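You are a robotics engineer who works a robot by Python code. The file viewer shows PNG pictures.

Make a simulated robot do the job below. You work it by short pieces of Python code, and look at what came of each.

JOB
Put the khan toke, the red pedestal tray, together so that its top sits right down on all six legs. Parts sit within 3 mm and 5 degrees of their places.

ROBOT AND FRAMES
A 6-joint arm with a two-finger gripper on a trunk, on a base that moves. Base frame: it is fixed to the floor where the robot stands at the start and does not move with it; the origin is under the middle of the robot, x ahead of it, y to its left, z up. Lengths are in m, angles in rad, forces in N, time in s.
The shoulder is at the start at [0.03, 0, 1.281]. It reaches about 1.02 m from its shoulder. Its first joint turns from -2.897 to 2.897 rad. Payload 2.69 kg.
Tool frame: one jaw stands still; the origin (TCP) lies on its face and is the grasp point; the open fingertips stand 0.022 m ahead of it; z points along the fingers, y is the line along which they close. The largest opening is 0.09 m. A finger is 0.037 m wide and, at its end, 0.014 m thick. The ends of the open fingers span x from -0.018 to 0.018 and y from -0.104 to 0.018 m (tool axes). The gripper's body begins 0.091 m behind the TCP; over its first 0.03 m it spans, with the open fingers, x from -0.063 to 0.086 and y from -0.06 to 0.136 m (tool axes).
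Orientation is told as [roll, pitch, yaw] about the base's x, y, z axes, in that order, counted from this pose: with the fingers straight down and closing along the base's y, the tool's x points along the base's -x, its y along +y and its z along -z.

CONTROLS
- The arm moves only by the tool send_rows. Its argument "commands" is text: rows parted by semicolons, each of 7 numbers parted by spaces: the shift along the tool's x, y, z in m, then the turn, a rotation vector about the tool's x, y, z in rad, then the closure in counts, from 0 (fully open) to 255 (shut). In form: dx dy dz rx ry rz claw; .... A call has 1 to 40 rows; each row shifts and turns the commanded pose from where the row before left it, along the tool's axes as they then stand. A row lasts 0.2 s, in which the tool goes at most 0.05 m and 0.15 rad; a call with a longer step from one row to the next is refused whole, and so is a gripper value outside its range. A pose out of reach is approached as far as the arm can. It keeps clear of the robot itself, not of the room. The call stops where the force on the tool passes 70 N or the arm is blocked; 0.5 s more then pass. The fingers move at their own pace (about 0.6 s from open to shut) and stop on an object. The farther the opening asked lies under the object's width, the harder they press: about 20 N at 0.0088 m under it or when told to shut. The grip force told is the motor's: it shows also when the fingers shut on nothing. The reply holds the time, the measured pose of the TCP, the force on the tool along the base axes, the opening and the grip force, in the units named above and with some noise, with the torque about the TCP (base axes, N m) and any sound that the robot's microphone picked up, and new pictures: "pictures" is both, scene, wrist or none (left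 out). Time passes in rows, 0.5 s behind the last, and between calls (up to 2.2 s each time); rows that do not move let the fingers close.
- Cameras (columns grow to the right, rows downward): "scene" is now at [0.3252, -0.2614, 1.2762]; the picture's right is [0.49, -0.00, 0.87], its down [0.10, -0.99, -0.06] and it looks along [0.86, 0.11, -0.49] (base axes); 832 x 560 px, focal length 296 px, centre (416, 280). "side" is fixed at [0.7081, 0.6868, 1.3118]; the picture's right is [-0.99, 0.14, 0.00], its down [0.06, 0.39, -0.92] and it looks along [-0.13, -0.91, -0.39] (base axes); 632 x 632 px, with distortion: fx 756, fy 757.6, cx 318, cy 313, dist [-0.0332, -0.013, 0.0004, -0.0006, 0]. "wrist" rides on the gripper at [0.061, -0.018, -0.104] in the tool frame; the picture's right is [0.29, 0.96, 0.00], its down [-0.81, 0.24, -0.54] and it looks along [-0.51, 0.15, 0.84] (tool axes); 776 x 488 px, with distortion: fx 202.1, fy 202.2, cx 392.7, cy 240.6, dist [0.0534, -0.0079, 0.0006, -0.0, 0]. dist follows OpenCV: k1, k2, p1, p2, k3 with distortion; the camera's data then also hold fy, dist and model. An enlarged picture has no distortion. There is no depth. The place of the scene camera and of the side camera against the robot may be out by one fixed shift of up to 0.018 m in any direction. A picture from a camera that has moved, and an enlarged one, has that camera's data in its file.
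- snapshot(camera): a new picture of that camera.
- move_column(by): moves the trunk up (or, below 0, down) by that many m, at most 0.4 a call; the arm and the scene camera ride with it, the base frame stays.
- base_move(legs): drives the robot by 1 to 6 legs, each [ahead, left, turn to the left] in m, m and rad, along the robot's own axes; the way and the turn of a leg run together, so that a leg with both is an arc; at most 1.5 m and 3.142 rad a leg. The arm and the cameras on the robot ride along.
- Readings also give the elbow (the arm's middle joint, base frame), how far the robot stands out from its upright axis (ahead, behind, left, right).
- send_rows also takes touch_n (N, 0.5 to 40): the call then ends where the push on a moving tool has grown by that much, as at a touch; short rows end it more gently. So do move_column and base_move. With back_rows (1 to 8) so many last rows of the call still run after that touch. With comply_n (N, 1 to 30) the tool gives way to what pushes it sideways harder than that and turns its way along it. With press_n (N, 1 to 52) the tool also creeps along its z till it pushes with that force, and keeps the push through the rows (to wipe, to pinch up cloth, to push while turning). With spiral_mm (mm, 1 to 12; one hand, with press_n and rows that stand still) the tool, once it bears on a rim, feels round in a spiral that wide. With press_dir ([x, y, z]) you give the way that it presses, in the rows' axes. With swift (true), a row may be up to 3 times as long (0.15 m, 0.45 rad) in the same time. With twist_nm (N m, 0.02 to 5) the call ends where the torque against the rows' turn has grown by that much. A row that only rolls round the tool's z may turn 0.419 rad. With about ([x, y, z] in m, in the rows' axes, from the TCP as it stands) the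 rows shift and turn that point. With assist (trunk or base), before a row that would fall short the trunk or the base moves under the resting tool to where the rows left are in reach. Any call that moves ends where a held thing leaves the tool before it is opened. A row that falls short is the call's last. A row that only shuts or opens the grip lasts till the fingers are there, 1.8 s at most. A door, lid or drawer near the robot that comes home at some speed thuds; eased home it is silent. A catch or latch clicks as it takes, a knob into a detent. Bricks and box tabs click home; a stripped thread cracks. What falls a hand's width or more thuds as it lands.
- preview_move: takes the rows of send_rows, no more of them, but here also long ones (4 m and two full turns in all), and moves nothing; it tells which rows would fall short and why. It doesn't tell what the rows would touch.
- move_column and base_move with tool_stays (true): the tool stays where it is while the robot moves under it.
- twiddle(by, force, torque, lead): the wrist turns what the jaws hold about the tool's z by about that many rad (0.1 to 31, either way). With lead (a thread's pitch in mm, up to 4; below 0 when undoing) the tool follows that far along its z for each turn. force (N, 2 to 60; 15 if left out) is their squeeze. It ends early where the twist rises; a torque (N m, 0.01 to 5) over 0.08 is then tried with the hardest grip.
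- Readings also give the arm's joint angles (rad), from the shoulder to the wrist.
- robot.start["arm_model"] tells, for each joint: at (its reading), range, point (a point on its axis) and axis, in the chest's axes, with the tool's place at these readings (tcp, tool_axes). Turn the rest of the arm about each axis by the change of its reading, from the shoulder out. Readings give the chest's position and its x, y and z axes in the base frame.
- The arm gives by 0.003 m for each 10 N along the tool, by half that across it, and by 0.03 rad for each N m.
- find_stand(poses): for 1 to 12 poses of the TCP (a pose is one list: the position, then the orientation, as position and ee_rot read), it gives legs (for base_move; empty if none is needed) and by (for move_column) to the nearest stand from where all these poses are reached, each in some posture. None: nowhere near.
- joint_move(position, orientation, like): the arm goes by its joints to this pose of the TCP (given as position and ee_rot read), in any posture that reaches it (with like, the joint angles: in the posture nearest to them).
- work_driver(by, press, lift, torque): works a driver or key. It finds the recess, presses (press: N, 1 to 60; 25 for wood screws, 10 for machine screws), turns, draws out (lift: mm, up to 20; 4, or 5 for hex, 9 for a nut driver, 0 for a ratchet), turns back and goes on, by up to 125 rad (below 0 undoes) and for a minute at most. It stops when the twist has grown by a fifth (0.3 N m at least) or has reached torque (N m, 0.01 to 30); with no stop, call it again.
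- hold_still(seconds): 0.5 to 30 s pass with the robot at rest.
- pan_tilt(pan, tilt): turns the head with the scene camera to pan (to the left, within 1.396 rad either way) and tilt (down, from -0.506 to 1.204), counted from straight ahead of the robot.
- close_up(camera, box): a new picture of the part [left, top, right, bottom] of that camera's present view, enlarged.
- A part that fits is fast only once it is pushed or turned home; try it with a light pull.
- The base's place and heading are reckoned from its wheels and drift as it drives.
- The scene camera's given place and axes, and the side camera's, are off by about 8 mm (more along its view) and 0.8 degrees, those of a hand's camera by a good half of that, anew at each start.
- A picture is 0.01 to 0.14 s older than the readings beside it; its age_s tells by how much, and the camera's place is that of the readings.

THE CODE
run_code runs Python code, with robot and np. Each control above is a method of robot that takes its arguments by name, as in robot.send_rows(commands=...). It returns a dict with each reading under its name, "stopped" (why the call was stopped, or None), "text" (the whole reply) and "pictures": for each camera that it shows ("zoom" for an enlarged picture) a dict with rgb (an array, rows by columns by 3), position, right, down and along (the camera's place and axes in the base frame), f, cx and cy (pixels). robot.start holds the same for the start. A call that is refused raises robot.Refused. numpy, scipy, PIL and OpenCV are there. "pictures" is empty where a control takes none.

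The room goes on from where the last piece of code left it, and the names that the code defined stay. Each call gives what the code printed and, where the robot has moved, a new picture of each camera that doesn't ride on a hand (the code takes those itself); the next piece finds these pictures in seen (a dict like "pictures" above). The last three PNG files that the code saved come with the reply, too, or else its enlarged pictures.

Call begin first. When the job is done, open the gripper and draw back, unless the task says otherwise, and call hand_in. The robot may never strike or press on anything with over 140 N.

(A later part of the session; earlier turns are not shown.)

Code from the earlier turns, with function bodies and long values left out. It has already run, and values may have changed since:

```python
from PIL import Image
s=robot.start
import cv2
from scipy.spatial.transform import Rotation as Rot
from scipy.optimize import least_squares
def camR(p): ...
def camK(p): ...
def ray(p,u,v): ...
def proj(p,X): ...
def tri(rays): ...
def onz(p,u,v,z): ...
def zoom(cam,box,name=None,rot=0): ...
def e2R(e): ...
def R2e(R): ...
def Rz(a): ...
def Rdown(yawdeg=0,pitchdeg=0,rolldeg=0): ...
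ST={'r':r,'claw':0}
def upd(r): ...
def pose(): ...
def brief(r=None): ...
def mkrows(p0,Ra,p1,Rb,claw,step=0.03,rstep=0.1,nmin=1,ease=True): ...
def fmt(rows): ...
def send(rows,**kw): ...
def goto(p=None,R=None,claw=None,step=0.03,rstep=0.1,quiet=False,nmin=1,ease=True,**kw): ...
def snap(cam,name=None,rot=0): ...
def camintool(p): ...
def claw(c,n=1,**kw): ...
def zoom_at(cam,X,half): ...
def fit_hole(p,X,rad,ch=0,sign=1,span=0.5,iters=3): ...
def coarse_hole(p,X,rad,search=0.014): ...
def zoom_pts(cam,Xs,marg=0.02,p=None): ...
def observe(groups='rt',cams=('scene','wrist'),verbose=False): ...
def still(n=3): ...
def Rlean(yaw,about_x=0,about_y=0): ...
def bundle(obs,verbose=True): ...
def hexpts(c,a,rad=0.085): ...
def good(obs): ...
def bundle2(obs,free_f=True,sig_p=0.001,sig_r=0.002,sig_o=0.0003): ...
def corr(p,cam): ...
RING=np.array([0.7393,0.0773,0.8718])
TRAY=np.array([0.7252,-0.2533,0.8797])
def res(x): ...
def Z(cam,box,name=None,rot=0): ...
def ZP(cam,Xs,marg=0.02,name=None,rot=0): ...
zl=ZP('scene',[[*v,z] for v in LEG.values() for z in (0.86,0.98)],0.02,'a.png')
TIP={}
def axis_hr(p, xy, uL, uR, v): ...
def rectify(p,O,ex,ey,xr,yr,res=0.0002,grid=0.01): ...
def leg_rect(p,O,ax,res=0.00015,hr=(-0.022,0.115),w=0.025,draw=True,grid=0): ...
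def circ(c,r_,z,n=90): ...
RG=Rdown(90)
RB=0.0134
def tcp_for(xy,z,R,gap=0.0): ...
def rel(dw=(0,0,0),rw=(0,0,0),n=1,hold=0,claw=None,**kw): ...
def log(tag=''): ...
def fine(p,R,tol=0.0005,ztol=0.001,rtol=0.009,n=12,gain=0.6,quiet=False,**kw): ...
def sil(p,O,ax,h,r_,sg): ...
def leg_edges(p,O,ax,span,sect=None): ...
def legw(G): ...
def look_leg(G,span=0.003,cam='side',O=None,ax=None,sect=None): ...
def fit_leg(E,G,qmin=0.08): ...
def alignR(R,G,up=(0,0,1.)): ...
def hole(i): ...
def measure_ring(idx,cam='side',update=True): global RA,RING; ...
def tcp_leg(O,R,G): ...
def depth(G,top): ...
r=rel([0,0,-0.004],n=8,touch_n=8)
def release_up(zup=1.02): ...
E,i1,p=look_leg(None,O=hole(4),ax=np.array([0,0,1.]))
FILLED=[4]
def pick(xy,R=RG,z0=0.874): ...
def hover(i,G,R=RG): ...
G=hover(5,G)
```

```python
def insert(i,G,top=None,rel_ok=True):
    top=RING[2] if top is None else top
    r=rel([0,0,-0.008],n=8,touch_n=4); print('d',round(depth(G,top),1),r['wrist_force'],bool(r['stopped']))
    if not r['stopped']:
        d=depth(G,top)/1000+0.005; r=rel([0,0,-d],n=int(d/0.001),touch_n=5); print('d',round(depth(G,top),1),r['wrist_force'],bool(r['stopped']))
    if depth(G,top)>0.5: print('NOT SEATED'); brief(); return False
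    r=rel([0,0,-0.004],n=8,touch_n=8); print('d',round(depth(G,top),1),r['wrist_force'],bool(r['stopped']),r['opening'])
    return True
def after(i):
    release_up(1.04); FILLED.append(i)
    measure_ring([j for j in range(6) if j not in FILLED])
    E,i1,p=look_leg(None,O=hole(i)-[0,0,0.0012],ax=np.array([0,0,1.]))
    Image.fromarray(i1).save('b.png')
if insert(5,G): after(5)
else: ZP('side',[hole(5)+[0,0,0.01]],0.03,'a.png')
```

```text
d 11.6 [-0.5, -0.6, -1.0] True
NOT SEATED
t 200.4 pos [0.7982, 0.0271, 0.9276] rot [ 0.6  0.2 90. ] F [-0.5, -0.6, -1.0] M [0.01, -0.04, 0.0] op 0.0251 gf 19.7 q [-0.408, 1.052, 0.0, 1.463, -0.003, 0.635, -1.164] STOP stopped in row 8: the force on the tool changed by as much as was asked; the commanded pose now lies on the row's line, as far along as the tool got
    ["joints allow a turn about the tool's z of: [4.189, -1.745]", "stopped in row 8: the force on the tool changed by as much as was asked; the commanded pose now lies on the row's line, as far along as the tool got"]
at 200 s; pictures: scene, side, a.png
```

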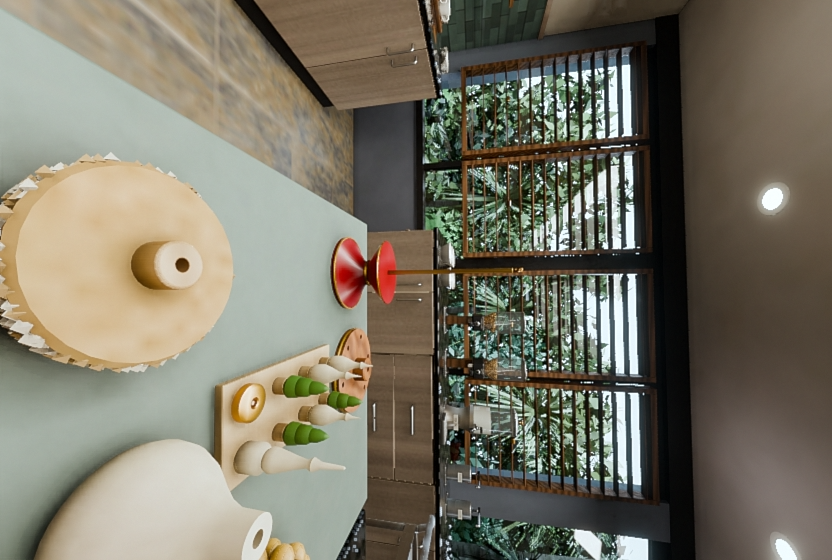

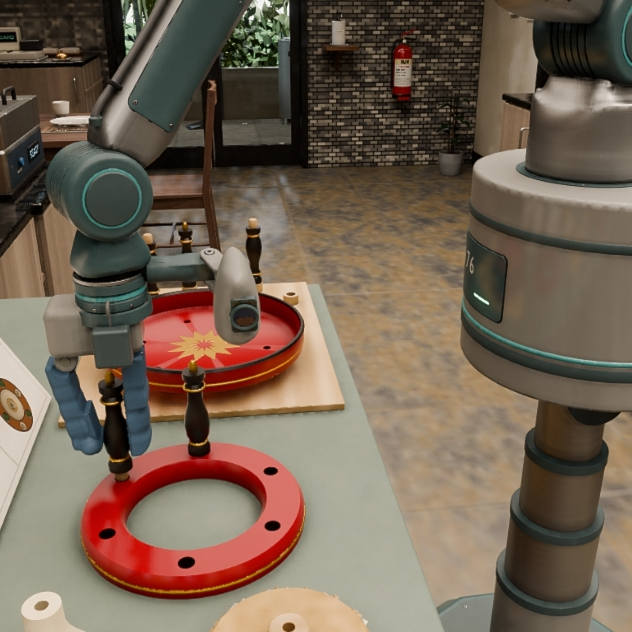

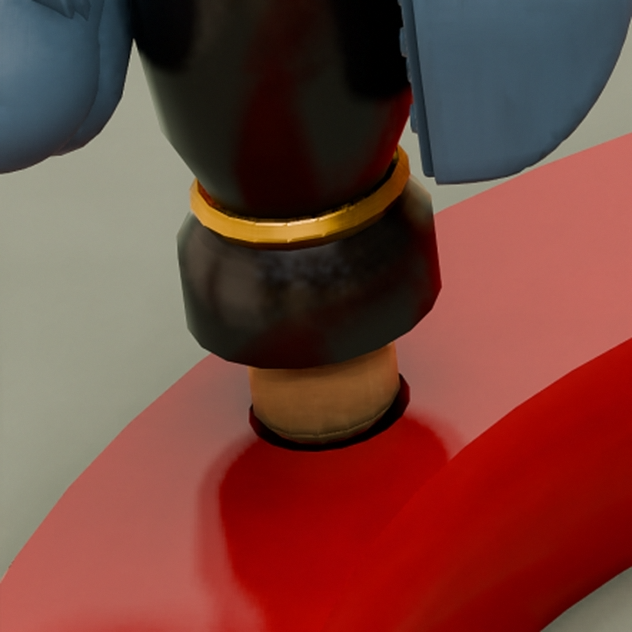

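```python
def tiperr(G,h): O,ax=legw(G); return O-0.0135*ax-h
print(1000*tiperr(G,hole(5)))
rel([-0.0006,0.0008,0],hold=1); print(1000*tiperr(G,hole(5)),ST['r']['wrist_force'])
if insert(5,G): after(5)
else: print(1000*tiperr(G,hole(5))); ZP('side',[hole(5)+[0,0,0.01]],0.03,'a.png')
```

```text
[ 0.0944 -0.5686 -1.8794]
[-1.0327 -0.6686 -3.1422] [0.2, 0.2, -0.4]
d 9.5 [-0.8, 0.1, 0.0] True
NOT SEATED
t 202.3 pos [0.7974, 0.0285, 0.9255] rot [ 0.7  0.4 90. ] F [-0.8, 0.1, 0.0] M [0.0, 0.0, 0.03] op 0.0251 gf 19.4 q [-0.408, 1.054, 0.0, 1.464, -0.003, 0.632, -1.164] STOP stopped in row 5: the force on the tool changed by as much as was asked; the commanded pose now lies on the row's line, as far along as the tool got
    ["joints allow a turn about the tool's z of: [4.189, -1.745]", "stopped in row 5: the force on the tool changed by as much as was asked; the commanded pose now lies on the row's line, as far along as the tool got"]
[-0.7635  0.6583 -3.9955]
at 202 s; pictures: scene, side, a.png
```

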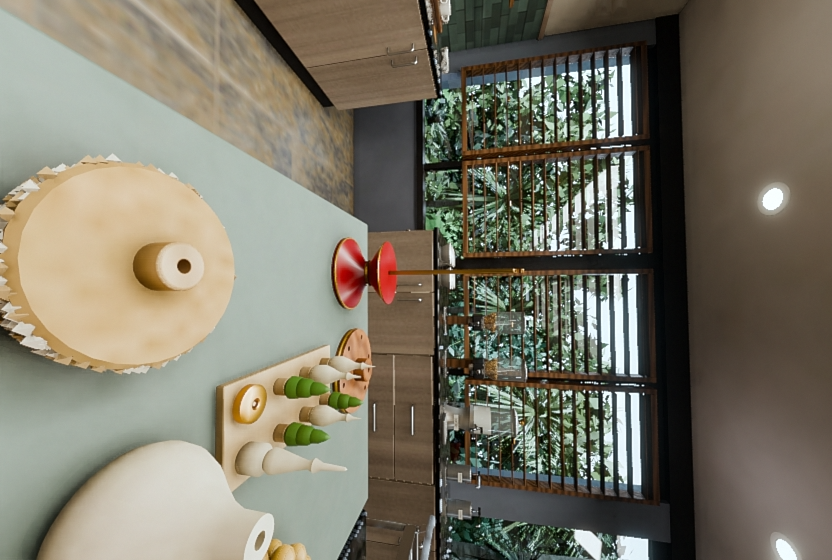

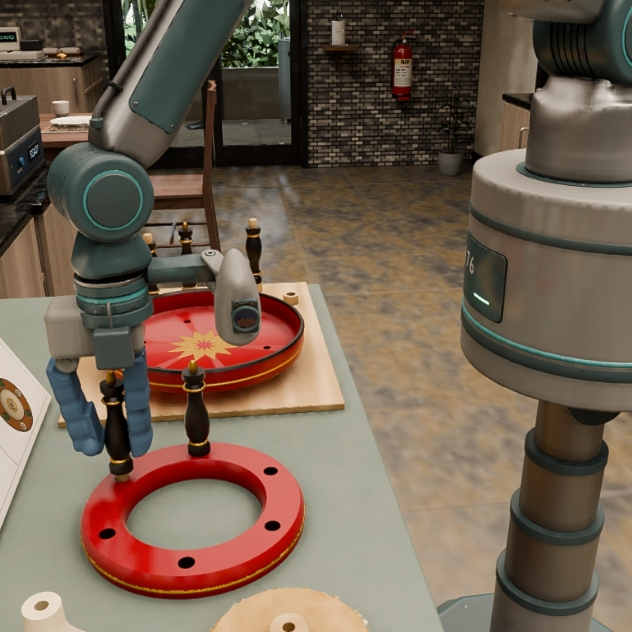

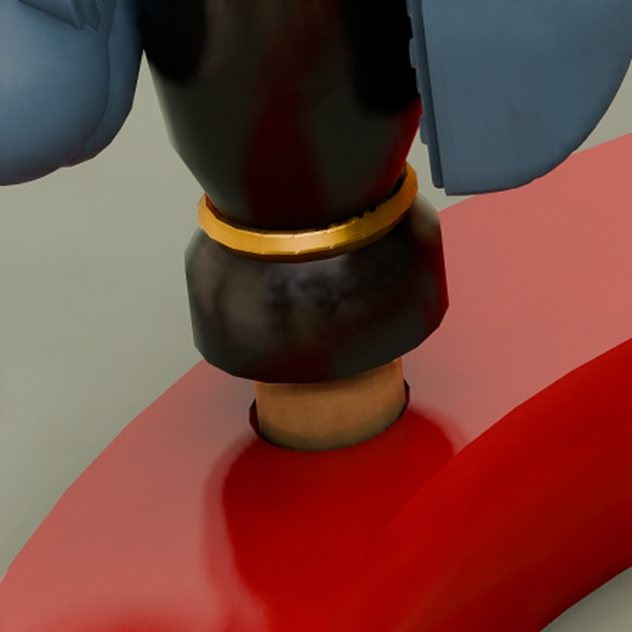

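```python
def push_in(G,h,top,tn=9,tries=4):
    for k in range(tries):
        d=depth(G,top)/1000+0.005; r=rel([0,0,-d],n=max(4,int(d/0.001)),touch_n=tn)
        print('d',round(depth(G,top),1),(1000*tiperr(G,h)[:2]).round(1),r['wrist_force'],r['moment'],bool(r['stopped']),r['opening'])
        if depth(G,top)<0.3 and r['stopped']: return True
        e=tiperr(G,h); 
        if depth(G,top)>0.3: rel([-0.7*e[0],-0.7*e[1],0],hold=1)
    return False
ok=push_in(G,hole(5),RING[2],tries=2); print(ok)
ZP('side',[hole(5)+[0,0,0.01]],0.03,'a.png');
```

```text
d 0.3 [-1.8  0.3] [1.1, 1.1, 1.2] [0.0, -0.06, 0.04] True 0.0251
True
at 206 s; pictures: scene, side, a.png
```

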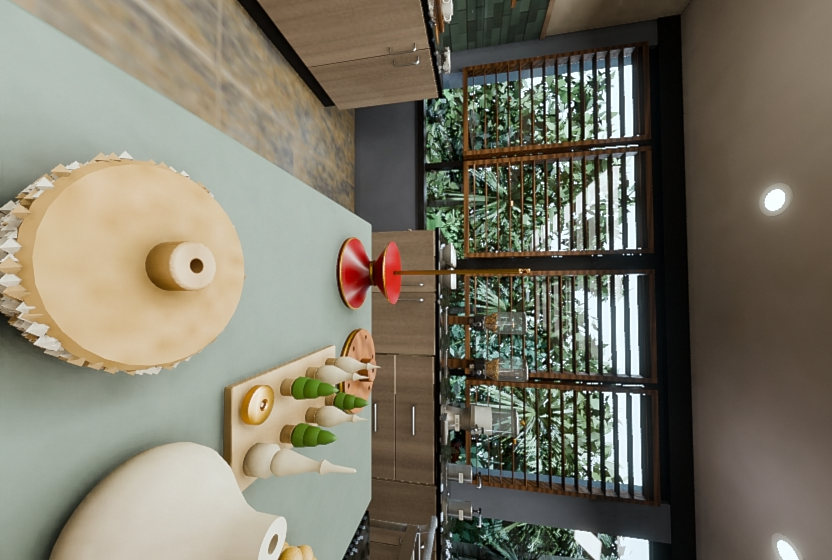

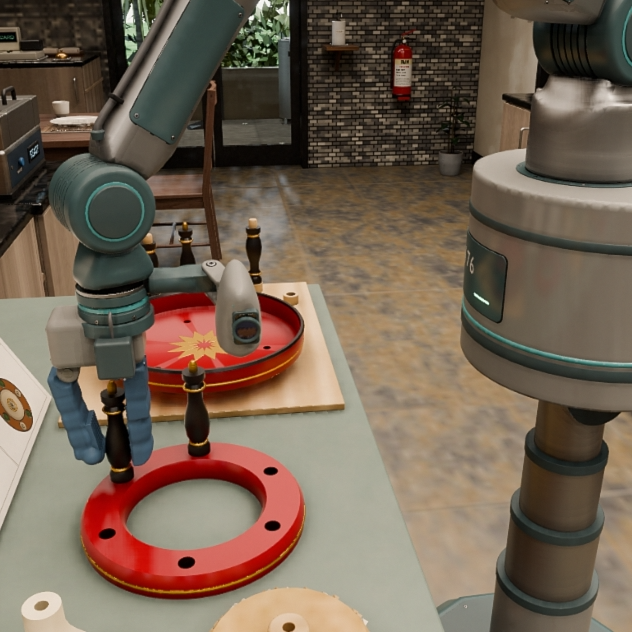

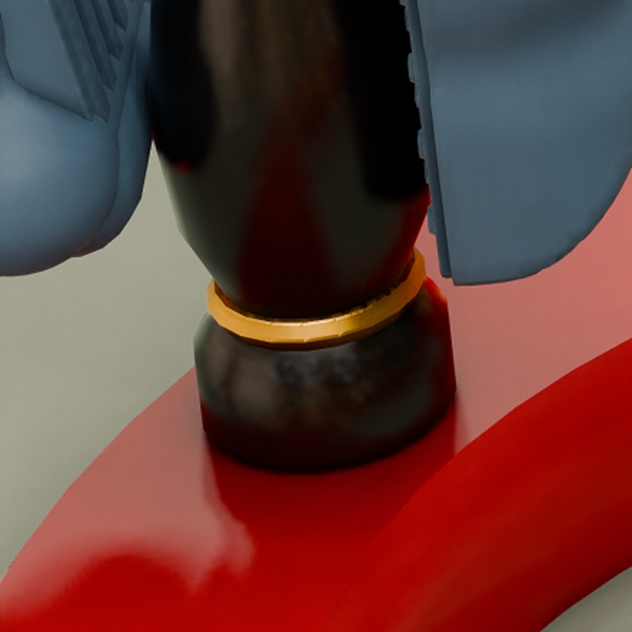

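```python
def home_press(G,h,top):
    e=tiperr(G,h)
    if np.linalg.norm(e[:2])>0.0008: rel([-0.6*e[0],-0.6*e[1],0],hold=1)
    r=rel([0,0,-0.005],n=8,touch_n=9); print('home d',round(depth(G,top),1),(1000*tiperr(G,h)[:2]).round(1),r['wrist_force'],bool(r['stopped']))
home_press(G,hole(5),RING[2]); after(5)
```

```text
home d -0.3 [ 0.7 -1.1] [-1.5, 1.1, -0.3] True
t 216.7 pos [0.7937, 0.0275, 1.039] rot [ 0.7  0.5 90. ] F [-0.7, -0.1, -0.8] M [0.01, -0.02, -0.04] op 0.0427 gf 0.1 q [-0.41, 0.848, 0.0, 1.517, -0.002, 0.789, -1.166]  
    ["joints allow a turn about the tool's z of: [4.189, -1.745]"]
ring [0, 1, 2, 3] [0.74   0.0768] 25.88 moved mm [ 0.77 -0.49] res 0.03
ex [-0.988  -0.1546  0.    ] [(0, -2.62, -0.18, 0.07), (1, -0.25, 0.0, 0.97), (2, -0.22, -0.07, 0.59), (3, -0.37, 0.02, 0.38), (4, -0.3, -0.05, 0.39), (5, -0.27, -0.03, 0.49)]
at 217 s; pictures: scene, side, b.png
```

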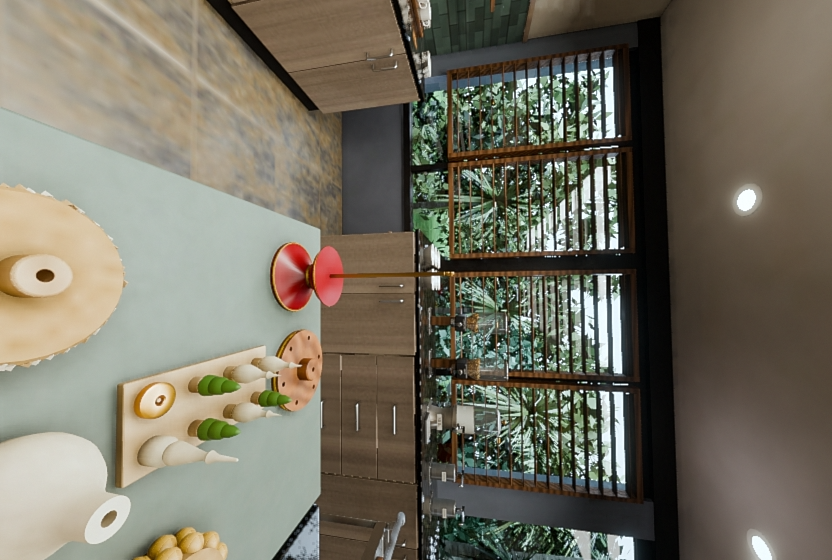

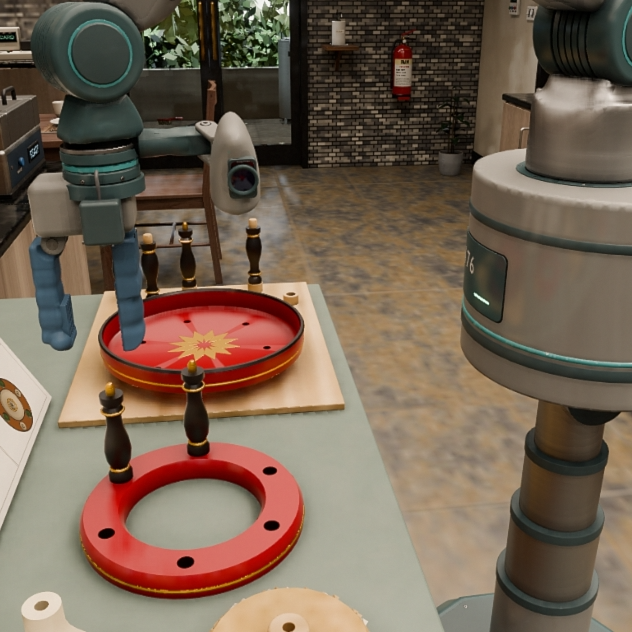

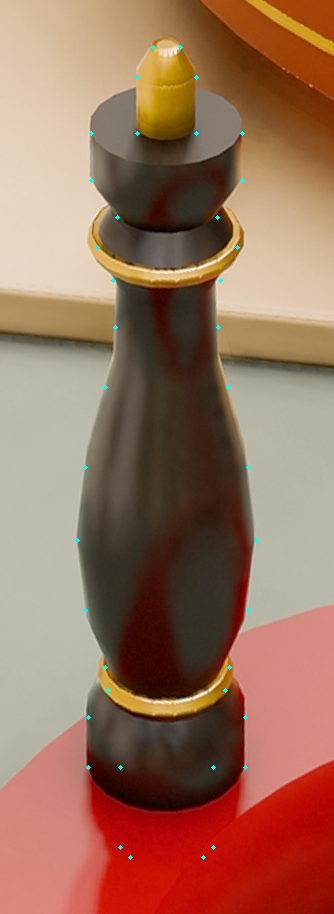

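```python
def insert(i,G):
    h=hole(i); top=RING[2]
    for k in range(4):
        r=rel([0,0,-(depth(G,top)/1000-0.007)],n=8,touch_n=5); e=tiperr(G,h)
        print('d',round(depth(G,top),1),(1000*e[:2]).round(1),r['wrist_force'],bool(r['stopped']))
        if depth(G,top)<10.0: break
        rel([-0.8*e[0],-0.8*e[1],0],hold=1)
    else: return False
    if not push_in(G,h,top,tries=3): return False
    home_press(G,h,top); return True
G=pick(TIP['C']); G=hover(3,G)
if insert(3,G): after(3)
else: ZP('side',[hole(3)+[0,0,0.01]],0.03,'b.png')
```

```text
fine 1 [ 0.3 -0.5  0.3] [ 0.29 -0.   -0.1 ] [0.4, 0.7, 0.3] 
fine 7 [-0.3 -0.5  0.9] [-0.23  0.17  0.07] [0.0, 0.2, -0.2] 
grip 0.0252 19.5 [0.1, -0.1, 1.8]
G (array([-0.0004, -0.014 ,  0.0448]), array([-0.001,  0.   , -1.   ]))
ex [-0.9975  0.0712 -0.0001] [(0, 0.6, -0.15, 0.27), (1, 0.8, 0.05, 1.03), (2, 1.65, 0.2, 0.54), (3, 1.55, -0.2, 0.47), (4, 2.03, 0.22, 0.3), (5, 1.95, 0.0, 0.86)]
fit 5 [ 0.05 -0.35  0.06 -0.09  0.09] (array([-0.0005, -0.0132,  0.0448]), array([-0.0018,  0.0122, -0.9999]))
fine 11 [-0.2 -0.4 -0.8] [ 0.12 -0.13  0.01] [0.5, -0.1, 0.6] 
tip err [-0.0343 -0.2545  2.272 ]
d 6.6 [ 0.5 -0.2] [-0.3, 0.6, -0.2] False
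d -1.3 [-0.8  0.8] [0.0, 0.4, 1.4] [0.01, -0.01, 0.0] True 0.0252
home d -1.5 [0.9 1.6] [-0.7, 0.9, 1.6] True
t 274.3 pos [0.6463, 0.0389, 1.0388] rot [ 0.6 -0.2 90. ] F [0.8, -0.1, 0.4] M [0.01, 0.01, -0.04] op 0.0428 gf 0.1 q [-0.545, 0.637, 0.0, 1.981, 0.019, 0.531, -1.047]  
    ["joints allow a turn about the tool's z of: [4.014, -1.92]"]
ring [0, 1, 2] [0.74   0.0768] 25.89 moved mm [0.02 0.  ] res 0.01
ex [-0.9974  0.0715  0.    ] [(0, 2.25, 0.2, 0.1), (1, -0.78, 0.07, 0.95), (2, -0.8, -0.05, 0.63), (3, -0.75, -0.2, 0.49), (4, -0.7, -0.2, 0.48), (5, -0.68, -0.12, 0.56)]
at 274 s; pictures: scene, side, a.png, b.png
```

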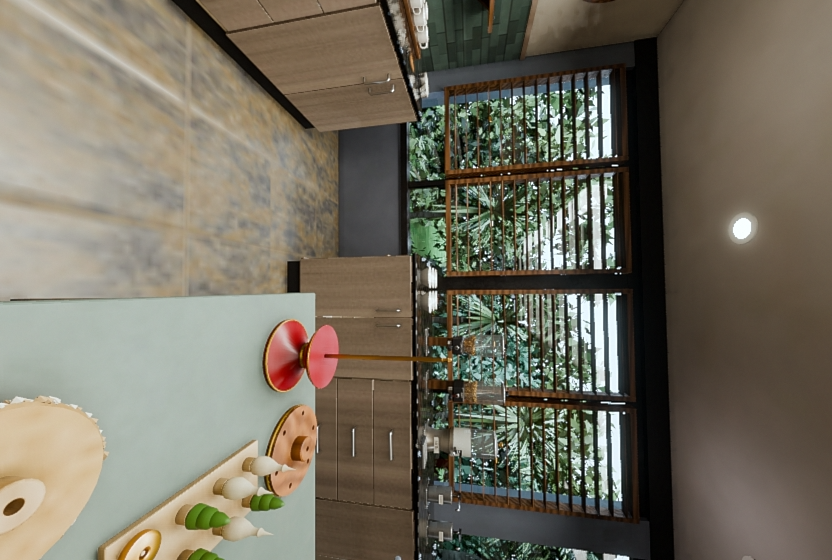

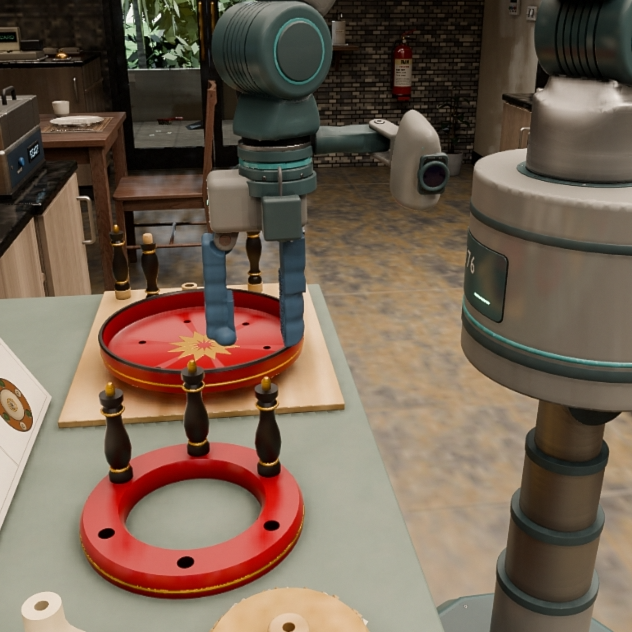

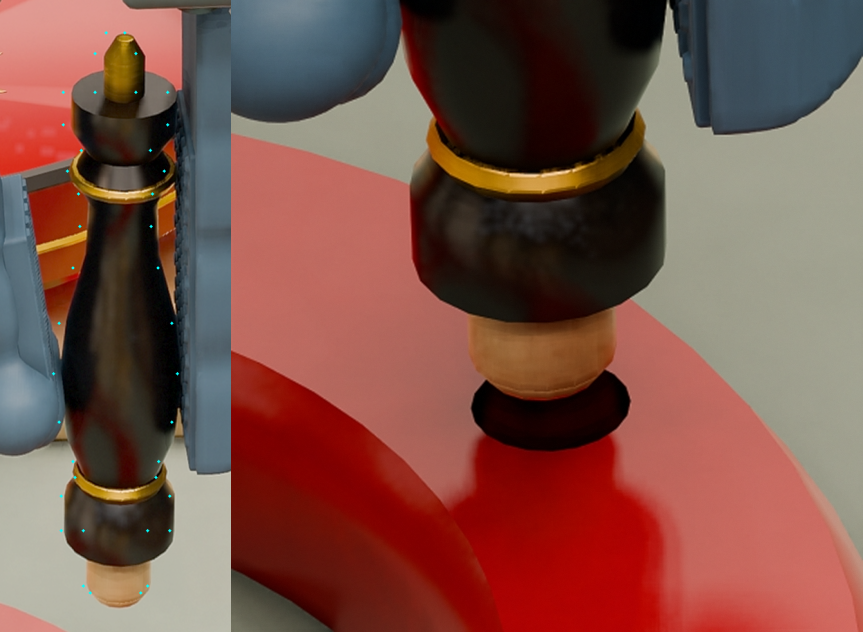

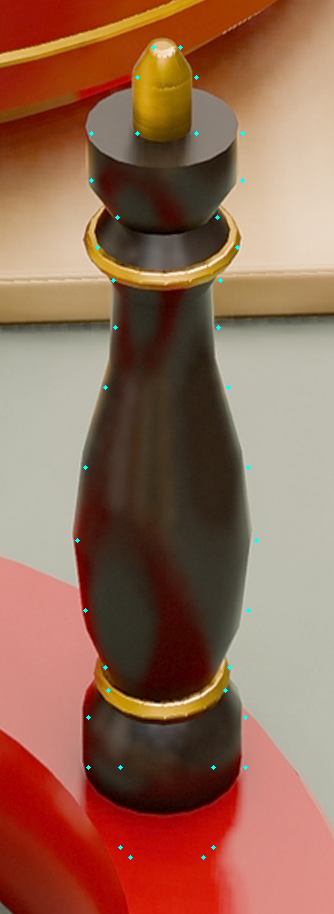

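```python
G=pick(TIP['F']); G=hover(0,G)
if insert(0,G): after(0)
else: ZP('side',[hole(0)+[0,0,0.01]],0.03,'b.png')
```

```text
fine 2 [ 0.5 -0.2  0.8] [ 0.11 -0.17  0.13] [0.7, 0.7, -0.5] 
fine 6 [-0.1  0.1  0.6] [-0.34 -0.    0.01] [0.5, 0.5, -0.5] 
grip 0.0251 18.3 [-1.5, 0.1, 2.5]
G (array([-0.    , -0.0137,  0.0457]), array([-0.001,  0.004, -1.   ]))
ex [-0.9825 -0.1862 -0.0002] [(0, 0.5, -0.1, 0.31), (1, 0.73, 0.12, 0.46), (2, -1.52, 0.23, 0.24), (3, 1.28, 0.02, 0.85), (4, 1.33, -0.33, 0.66), (5, 1.7, -0.1, 0.8)]
fit 5 [-0.07  2.52 -0.05  0.14 -0.16] (array([ 0.0001, -0.0131,  0.0457]), array([ 0.0007,  0.013 , -0.9999]))
fine 0 [-0.3  0.1  1. ] [ 0.04  0.34 -0.22] [-0.8, 0.1, -0.5] 
tip err [-0.6753  0.0516  3.9121]
d 7.7 [ 1.2 -0.1] [0.2, -0.1, 0.5] False
d -2.2 [-0.2  0.4] [-1.8, -1.2, 7.5] [-0.03, 0.02, 0.02] False 0.0251
d -2.1 [0.1 0.5] [-2.9, -0.3, 12.5] [-0.02, 0.01, 0.0] False 0.0251
d -2.5 [0.6 0.6] [-5.5, -0.9, 18.8] [0.01, -0.09, 0.03] False 0.0251
at 317 s; pictures: scene, side, a.png, b.png
```

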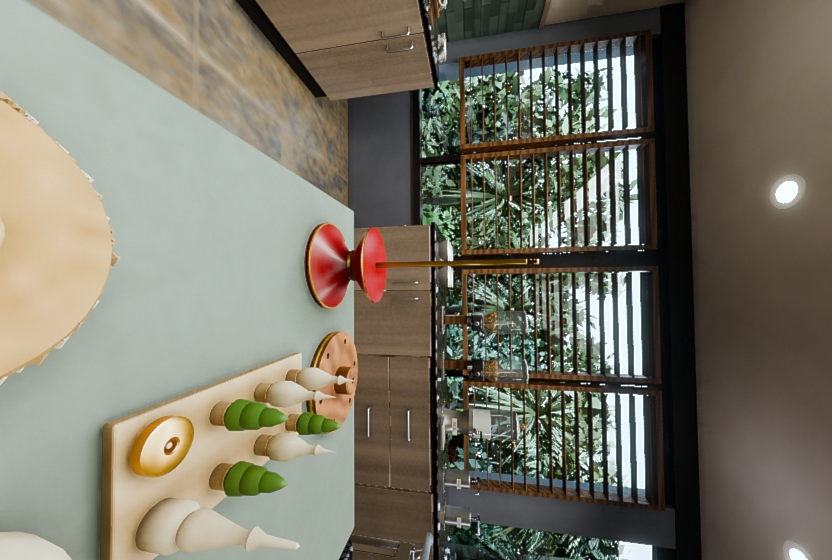

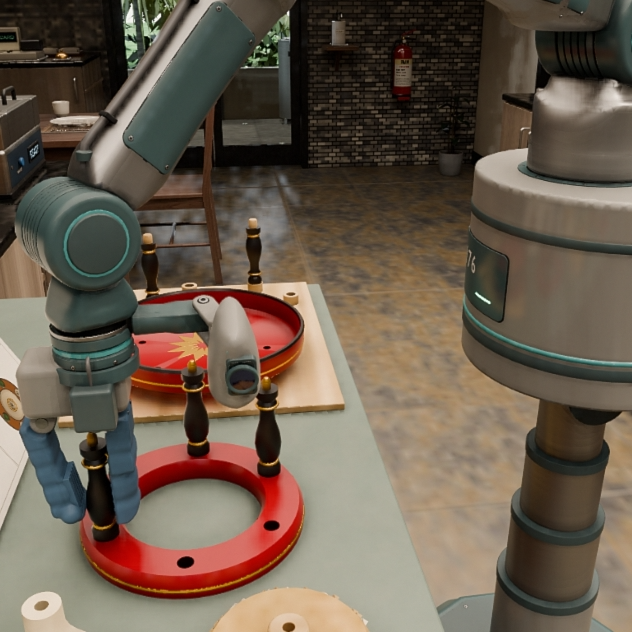

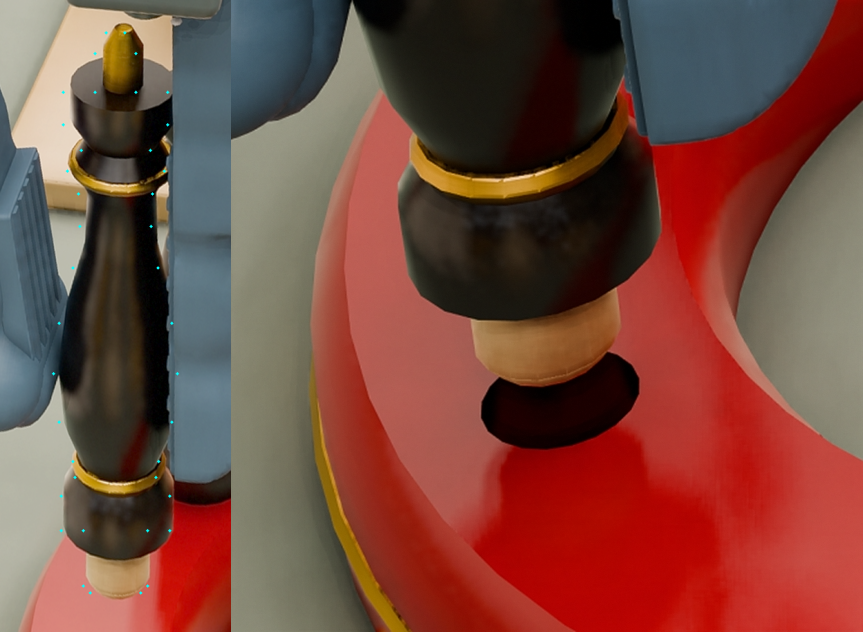

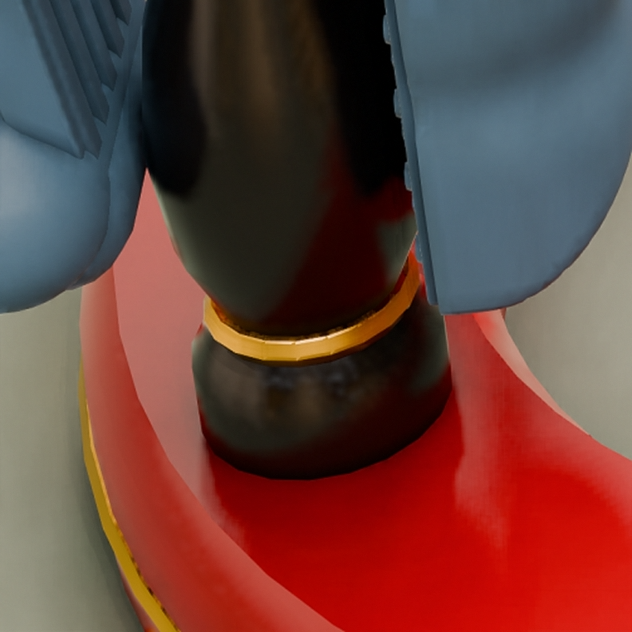

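```python
def unload(target=2.5):
    for k in range(10):
        still(3); F=np.array(ST['r'].get('mean force',ST['r']['wrist_force']))
        if F[2]<target: break
        rel([0,0,max(0.0008,0.00025*(F[2]-1))],n=2)
    print('unloaded',F)
unload(); after(0)
def push_in(G,h,top,tn=9,tries=4):
    for k in range(tries):
        d=depth(G,top)/1000+0.005; r=rel([0,0,-d],n=max(4,int(d/0.001)),touch_n=tn)
        print('d',round(depth(G,top),1),(1000*tiperr(G,h)[:2]).round(1),r['wrist_force'],r['moment'],bool(r['stopped']),r['opening'])
        if depth(G,top)<0.3 and (r['stopped'] or r['wrist_force'][2]>3): unload(); return True
        e=tiperr(G,h); 
        if depth(G,top)>0.3: rel([-0.7*e[0],-0.7*e[1],0],hold=1)
    return False
```

```text
unloaded [-0.67 -0.09  2.15]
t 331.1 pos [0.8015, 0.1146, 1.0399] rot [ 0.9 -0.1 89.7] F [-0.3, -0.6, 0.6] M [0.02, -0.02, 0.02] op 0.0429 gf 0.0 q [-0.522, 0.939, 0.0, 1.321, 0.012, 0.89, -1.058]  
    ["joints allow a turn about the tool's z of: [4.014, -1.92]"]
ring [1, 2] [0.7401 0.0768] 25.89 moved mm [0.03 0.01] res 0.0
ex [-0.9822 -0.1877  0.    ] [(0, -2.68, -0.12, 0.04), (1, -0.77, 0.03, 0.61), (2, -0.52, 0.13, 0.58), (3, -0.7, 0.0, 0.7), (4, -0.43, -0.07, 0.38), (5, -0.8, 0.0, 0.55)]
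at 331 s; pictures: scene, side, b.png
```

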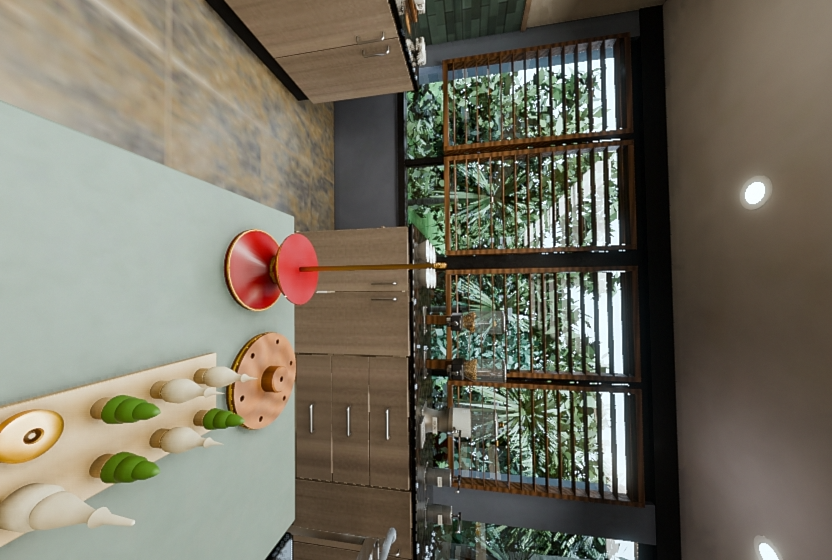

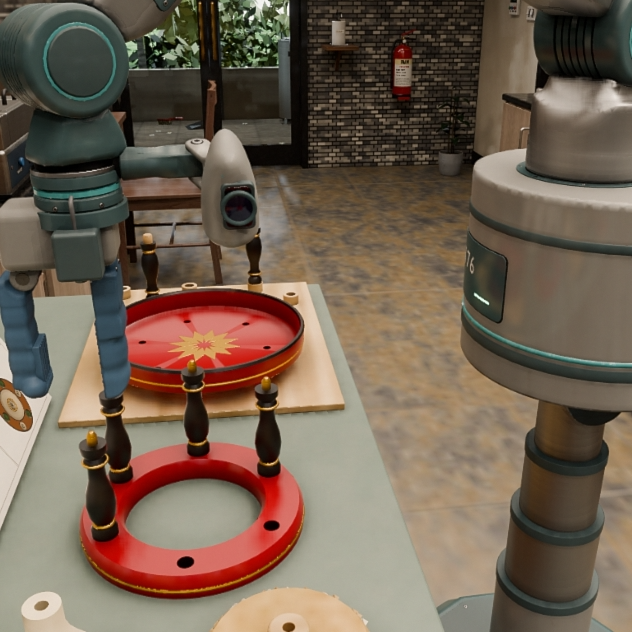

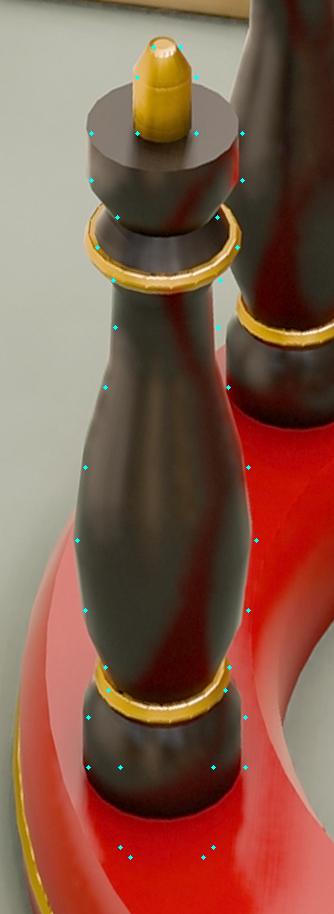

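```python
AM=s['arm_model']; JI=[0,1,3,4,5,6]; RNG=np.array(AM['range'])
def chest():
    r=ST['r']; return np.array(r['chest position']),np.array(r['chest axes']).T
def fk(q,full=False):
    R=np.eye(3); t=np.zeros(3); pts=[]
    for j in JI:
        a=np.array(AM['axis'][j]); a=a/np.linalg.norm(a); p=np.array(AM['point'][j]); pts.append(R@p+t)
        Rj=Rot.from_rotvec(a*(q[j]-AM['at'][j])).as_matrix()
        t=t+R@(p-Rj@p); R=R@Rj
    c,C=chest(); out=(c+C@(R@np.array(AM['tcp'])+t), C@R@np.array(AM['tool_axes']).T)
    return (out,[c+C@p for p in pts]) if full else out
print(fk(ST['r']['joint angles']),pose())
def ik(p,R,q0):
    q0=np.array(q0,float)
    def mk(x): q=np.zeros(7); q[JI]=x; return q
    def res(x):
        t,Rc=fk(mk(x)); return np.r_[t-p,0.3*Rot.from_matrix(Rc@R.T).as_rotvec()]
    f=least_squares(res,np.clip(q0[JI],RNG[JI,0]+1e-3,RNG[JI,1]-1e-3),bounds=(RNG[JI,0],RNG[JI,1])); return mk(f.x),np.linalg.norm(f.fun)
def iks(p,R):
    out=[]
    for q5 in (-2.3,-0.8,0.8,2.3):
        for q6 in (-1.2,1.2):
            for q7 in (-2,0,2):
                q,e=ik(p,R,[0.8,1,0,1.6,q5,q6,q7])
                if e<1e-3 and not any(np.abs(q-o).max()<0.05 for o in out): out.append(q)
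    return out
def Rside(phi,camup=True):
    z=np.array([np.cos(np.radians(phi)),np.sin(np.radians(phi)),0]); x=np.array([0,0,1. if camup else -1.]); return np.array([x,np.cross(z,x),z]).T
print('table corner',onz(zl,102,409,0.85),onz(zl,830,428,0.85),'board',onz(zl,131,390,0.86),onz(zl,699,407,0.86))
for phi in (30,45,60):
    for cu in (True,False):
        R=Rside(phi,cu); p=np.r_[TIP['B'][:2],0.92]+R[:,1]*RB-R[:,2]*0.004
        print(phi,cu,[q.round(2) for q in iks(p,R)])
```

```text
(array([0.7996, 0.1141, 1.0404]), array([[-0.0034, -0.9999, -0.0141],
       [-1.    ,  0.0034,  0.0002],
       [-0.0001,  0.0141, -0.9999]])) (array([0.8015, 0.1146, 1.0399]), array([[-0.0058, -0.9999, -0.015 ],
       [-1.    ,  0.0058,  0.0021],
       [-0.002 ,  0.015 , -0.9999]]))
table corner [ 0.5272 -0.5372  0.85  ] [ 0.9718 -0.5445  0.85  ] board [ 0.5503 -0.5234  0.86  ] [ 0.8873 -0.5304  0.86  ]
30 True [array([1.09, 1.45, 0.  , 1.65, 1.52, 1.58, 0.04])]
30 False [array([ 1.09,  1.44,  0.  ,  1.73, -1.62, -1.57, -0.03])]
45 True [array([ 1.06,  1.48,  0.  ,  1.45, -1.85, -1.63, -2.94]), array([1.06, 1.48, 0.  , 1.45, 1.3 , 1.63, 0.2 ])]
45 False [array([ 1.08,  1.47,  0.  ,  1.54, -1.86, -1.62,  0.13])]
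60 True [array([ 1.01,  1.54,  0.  ,  1.22, -2.03, -1.75, -2.81]), array([1.01, 1.54, 0.  , 1.22, 1.11, 1.75, 0.34])]
60 False [array([ 1.04,  1.52,  0.  ,  1.32, -2.07, -1.72,  0.27]), array([ 1.04,  1.52,  0.  ,  1.32,  1.07,  1.72, -2.87])]
at 331 s; pictures: none, as the robot has not moved
```

```python
def box(xr,yr,zr): return np.array([[x,y,z] for x in xr for y in yr for z in zr])
BODY=np.vstack([box((-0.018,0.018),(-0.075,0.022),(0.022,)),box((-0.063,0.04),(-0.06,0.04),(-0.085,-0.2)),box((0.04,0.088),(-0.04,0.005),(-0.082,-0.135)),box((-0.046,0.046),(0.085,0.147),(-0.042,-0.2)),box((-0.055,0.055),(-0.055,0.055),(-0.29,))])
def jrows(qs,dq=0.1,claw=None,extra=None):
    c=ST['claw'] if claw is None else claw
    path=[np.array(ST['r']['joint angles'],float)]
    for q in qs:
        q0=path[-1]; d=np.array(q)-q0; n=int(np.ceil(max(np.abs(d[[0,1,3]]).max()/0.03,np.abs(d[4:]).sum()/dq)*1.5))+1
        for u in np.arange(1,n+1)/n: path.append(q0+d*(3*u*u-2*u**3))
    Ps=[fk(q) for q in path]; rows=[]; zmin=9
    for (t0,Ra),(t1,Rb) in zip(Ps[:-1],Ps[1:]):
        rows.append([*(Ra.T@(t1-t0)),*Rot.from_matrix(Ra.T@Rb).as_rotvec(),c])
        X=t1+(BODY if extra is None else np.vstack([BODY,extra]))@Rb.T; ov=(X[:,0]>0.5)&(X[:,1]>-0.57)
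        if ov.any(): zmin=min(zmin,X[ov,2].min())
    rr=np.array(rows); print('rows',len(rows),'lowest over table',round(zmin,3),'max step',np.linalg.norm(rr[:,:3],axis=1).max().round(3),np.linalg.norm(rr[:,3:6],axis=1).max().round(3))
    return rows
goto([0.75,0.05,1.12],RG,quiet=True)
upd(robot.pan_tilt(pan=0,tilt=0))
goto([0.62,-0.56,1.13],RG,step=0.04)
PHI=60; RS0=Rside(PHI,False); RS1=Rside(PHI,True); ZC=0.002; HG=0.039
def side_tcp(xy,z,R,gap=0,back=0): return np.r_[xy[:2],z]+R[:,1]*(RB+gap)-R[:,2]*(ZC+back)
ppre=side_tcp(TIP['B'],1.07,RS0,0.006,0.07)
qpre,e=ik(ppre,RS0,[1.04,1.2,0,1.32,1.07,1.72,-2.8]); print(qpre,e)
for z,b in ((0.93,0.07),(0.93,0),(1.0,0)): print(ik(side_tcp(TIP['B'],z,RS0,0.0,b),RS0,qpre))
rows=jrows([qpre])
print(robot.preview_move(commands=fmt(rows[:40]))['text'])
```

```text
t 339.7 pos [0.619, -0.5601, 1.1313] rot [ 0.  -0.3 90.2] F [0.4, -0.2, 0.1] M [0.05, -0.02, -0.03] op 0.0429 gf 0.0 q [0.709, 0.515, 0.0, 1.868, 0.005, 0.759, -2.29]  
    ["joints allow a turn about the tool's z of: [5.236, -0.698]"]
[ 1.14    1.1997  0.      1.5025  0.9962  1.8216 -2.7774] 5.36271322273668e-10
(array([ 1.1339,  1.533 ,  0.    ,  1.1986,  0.996 ,  1.8035, -2.8013]), np.float64(4.910744379481632e-10))
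(array([ 1.0307,  1.4866,  0.    ,  1.3581,  1.0779,  1.7153, -2.8818]), np.float64(2.019775553372716e-11))
(array([ 1.0308,  1.3193,  0.    ,  1.5115,  1.0796,  1.7218, -2.8695]), np.float64(7.24995628531726e-11))
rows 40 lowest over table 1.022 max step 0.007 0.065
every row is in reach
at 340 s; pictures: scene, side
```

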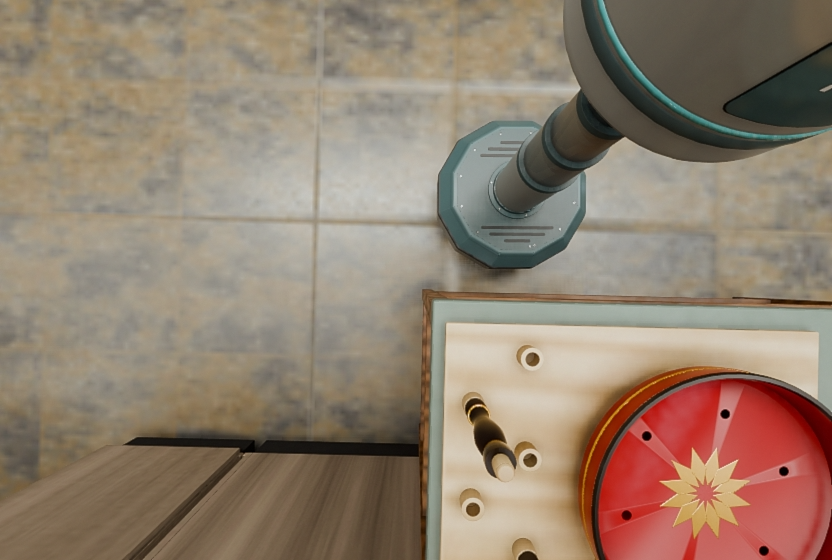

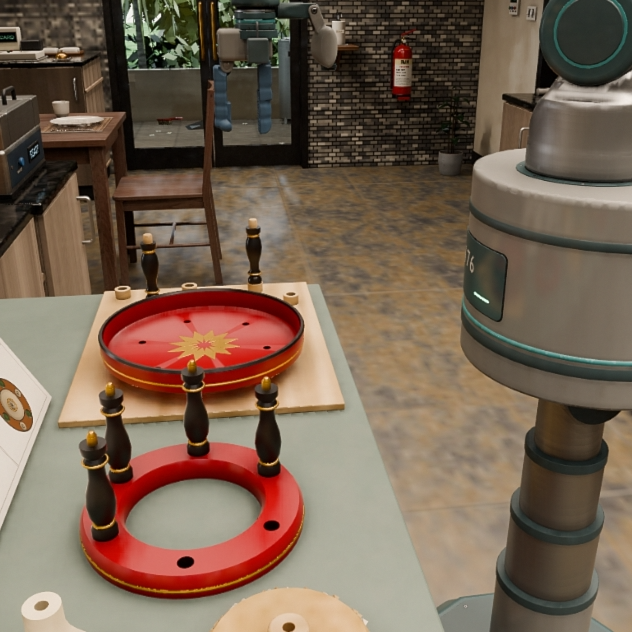

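```python
r=send(rows); brief()
goto(ppre,RS0,claw=125)
r=goto(side_tcp(TIP['B'],0.969-HG,RS0,0.006,0.06),RS0,step=0.01,touch_n=5)
snap('wrist','a.png');
t,R=pose(); ZP('side',[t+[0.1,0,0.12],t+[-0.22,0,-0.08]],0.005,'b.png');
```

```text
t 348.1 pos [0.5897, -0.5497, 1.0692] rot [108.2 -89.8 -48.2] F [0.2, 0.1, 0.0] M [0.01, 0.01, -0.02] op 0.0429 gf 0.0 q [1.134, 1.196, 0.0, 1.504, 1.002, 1.82, -2.773]  
    ["joints allow a turn about the tool's z of: [1.047, -0.175]"]
t 348.9 pos [0.5856, -0.5462, 1.0704] rot [-46.8 -89.4 106.7] F [0.1, -1.0, 0.0] M [-0.02, -0.01, -0.03] op 0.0454 gf 0.1 q [1.14, 1.185, 0.0, 1.522, 0.993, 1.812, -2.791]  
    ["joints allow a turn about the tool's z of: [1.047, -0.175]"]
t 355.0 pos [0.5896, -0.5368, 0.9296] rot [155.6 -89.9 -95.5] F [-0.5, -0.3, -0.3] M [-0.01, 0.0, 0.01] op 0.0454 gf 0.0 q [1.127, 1.506, 0.0, 1.271, 0.993, 1.777, -2.84]  
    ["joints allow a turn about the tool's z of: [5.76, -0.175]"]
at 355 s; pictures: scene, side, a.png, b.png
```

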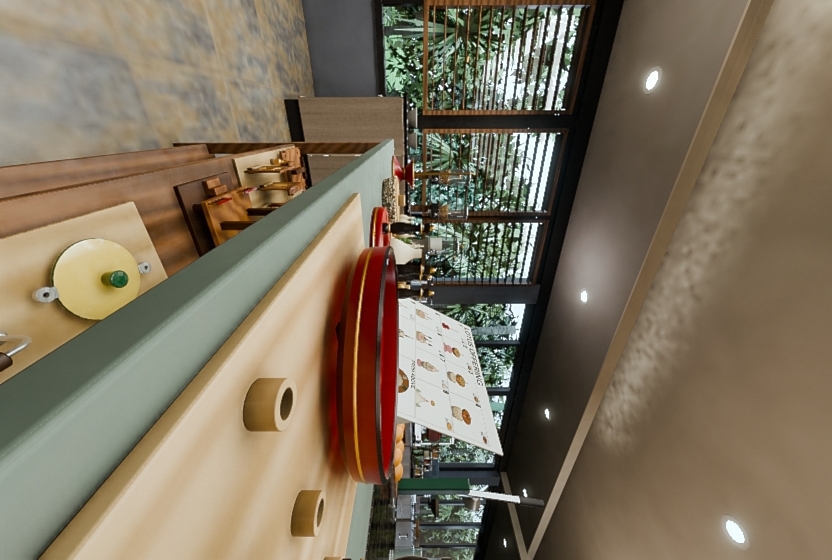

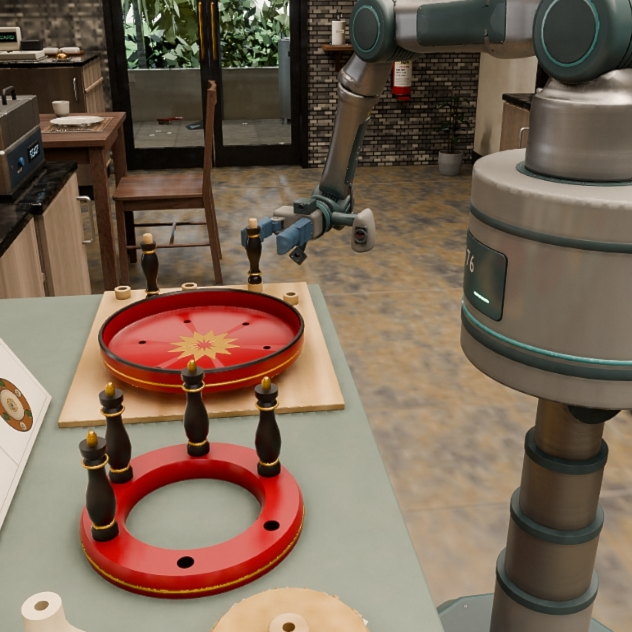

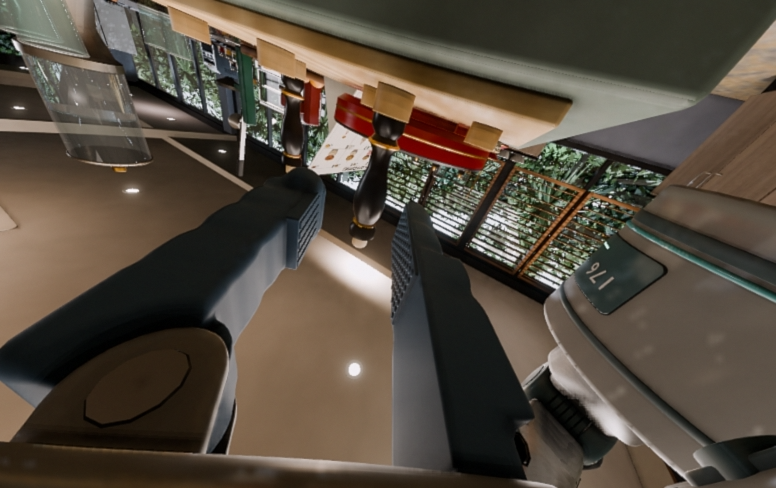

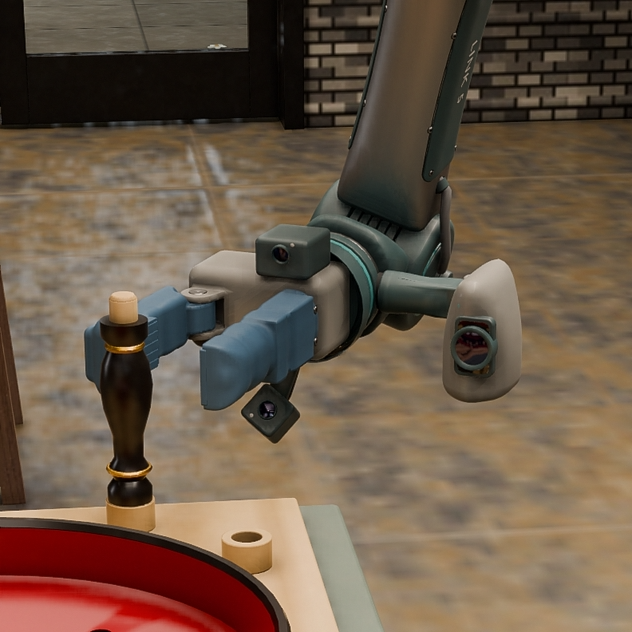

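```python
pt=ZP('scene',np.vstack([circ(TRAY,0.14,0.86),circ(TRAY,0.14,0.91)]),0.005)
def tray_rect(p,C,res=0.00025,zr=(0.85,0.925)):
    v=C-p['position']; v[2]=0; v/=np.linalg.norm(v); ex=np.cross(v,[0,0,1.])
    return rectify(p,np.r_[C[:2],0.86],ex,np.array([0,0,-1.]),(-0.16,0.16),(0.86-zr[1],0.86-zr[0]),res,0.01)
pw=ZP('wrist',np.vstack([circ(TRAY,0.14,0.86),circ(TRAY,0.14,0.91)]),0.005)
print(pt['position'],pw['position'])
Image.fromarray(np.vstack([tray_rect(pt,TRAY),tray_rect(pw,TRAY)])).save('a.png')
Image.fromarray(pw['rgb']).rotate(180).save('b.png'); Image.fromarray(pt['rgb']).rotate(90,expand=True).save('c.png')
```

```text
[ 0.4589 -0.5313  0.9403] [ 0.5575 -0.6343  0.8715]
at 355 s; pictures: a.png, b.png, c.png
```

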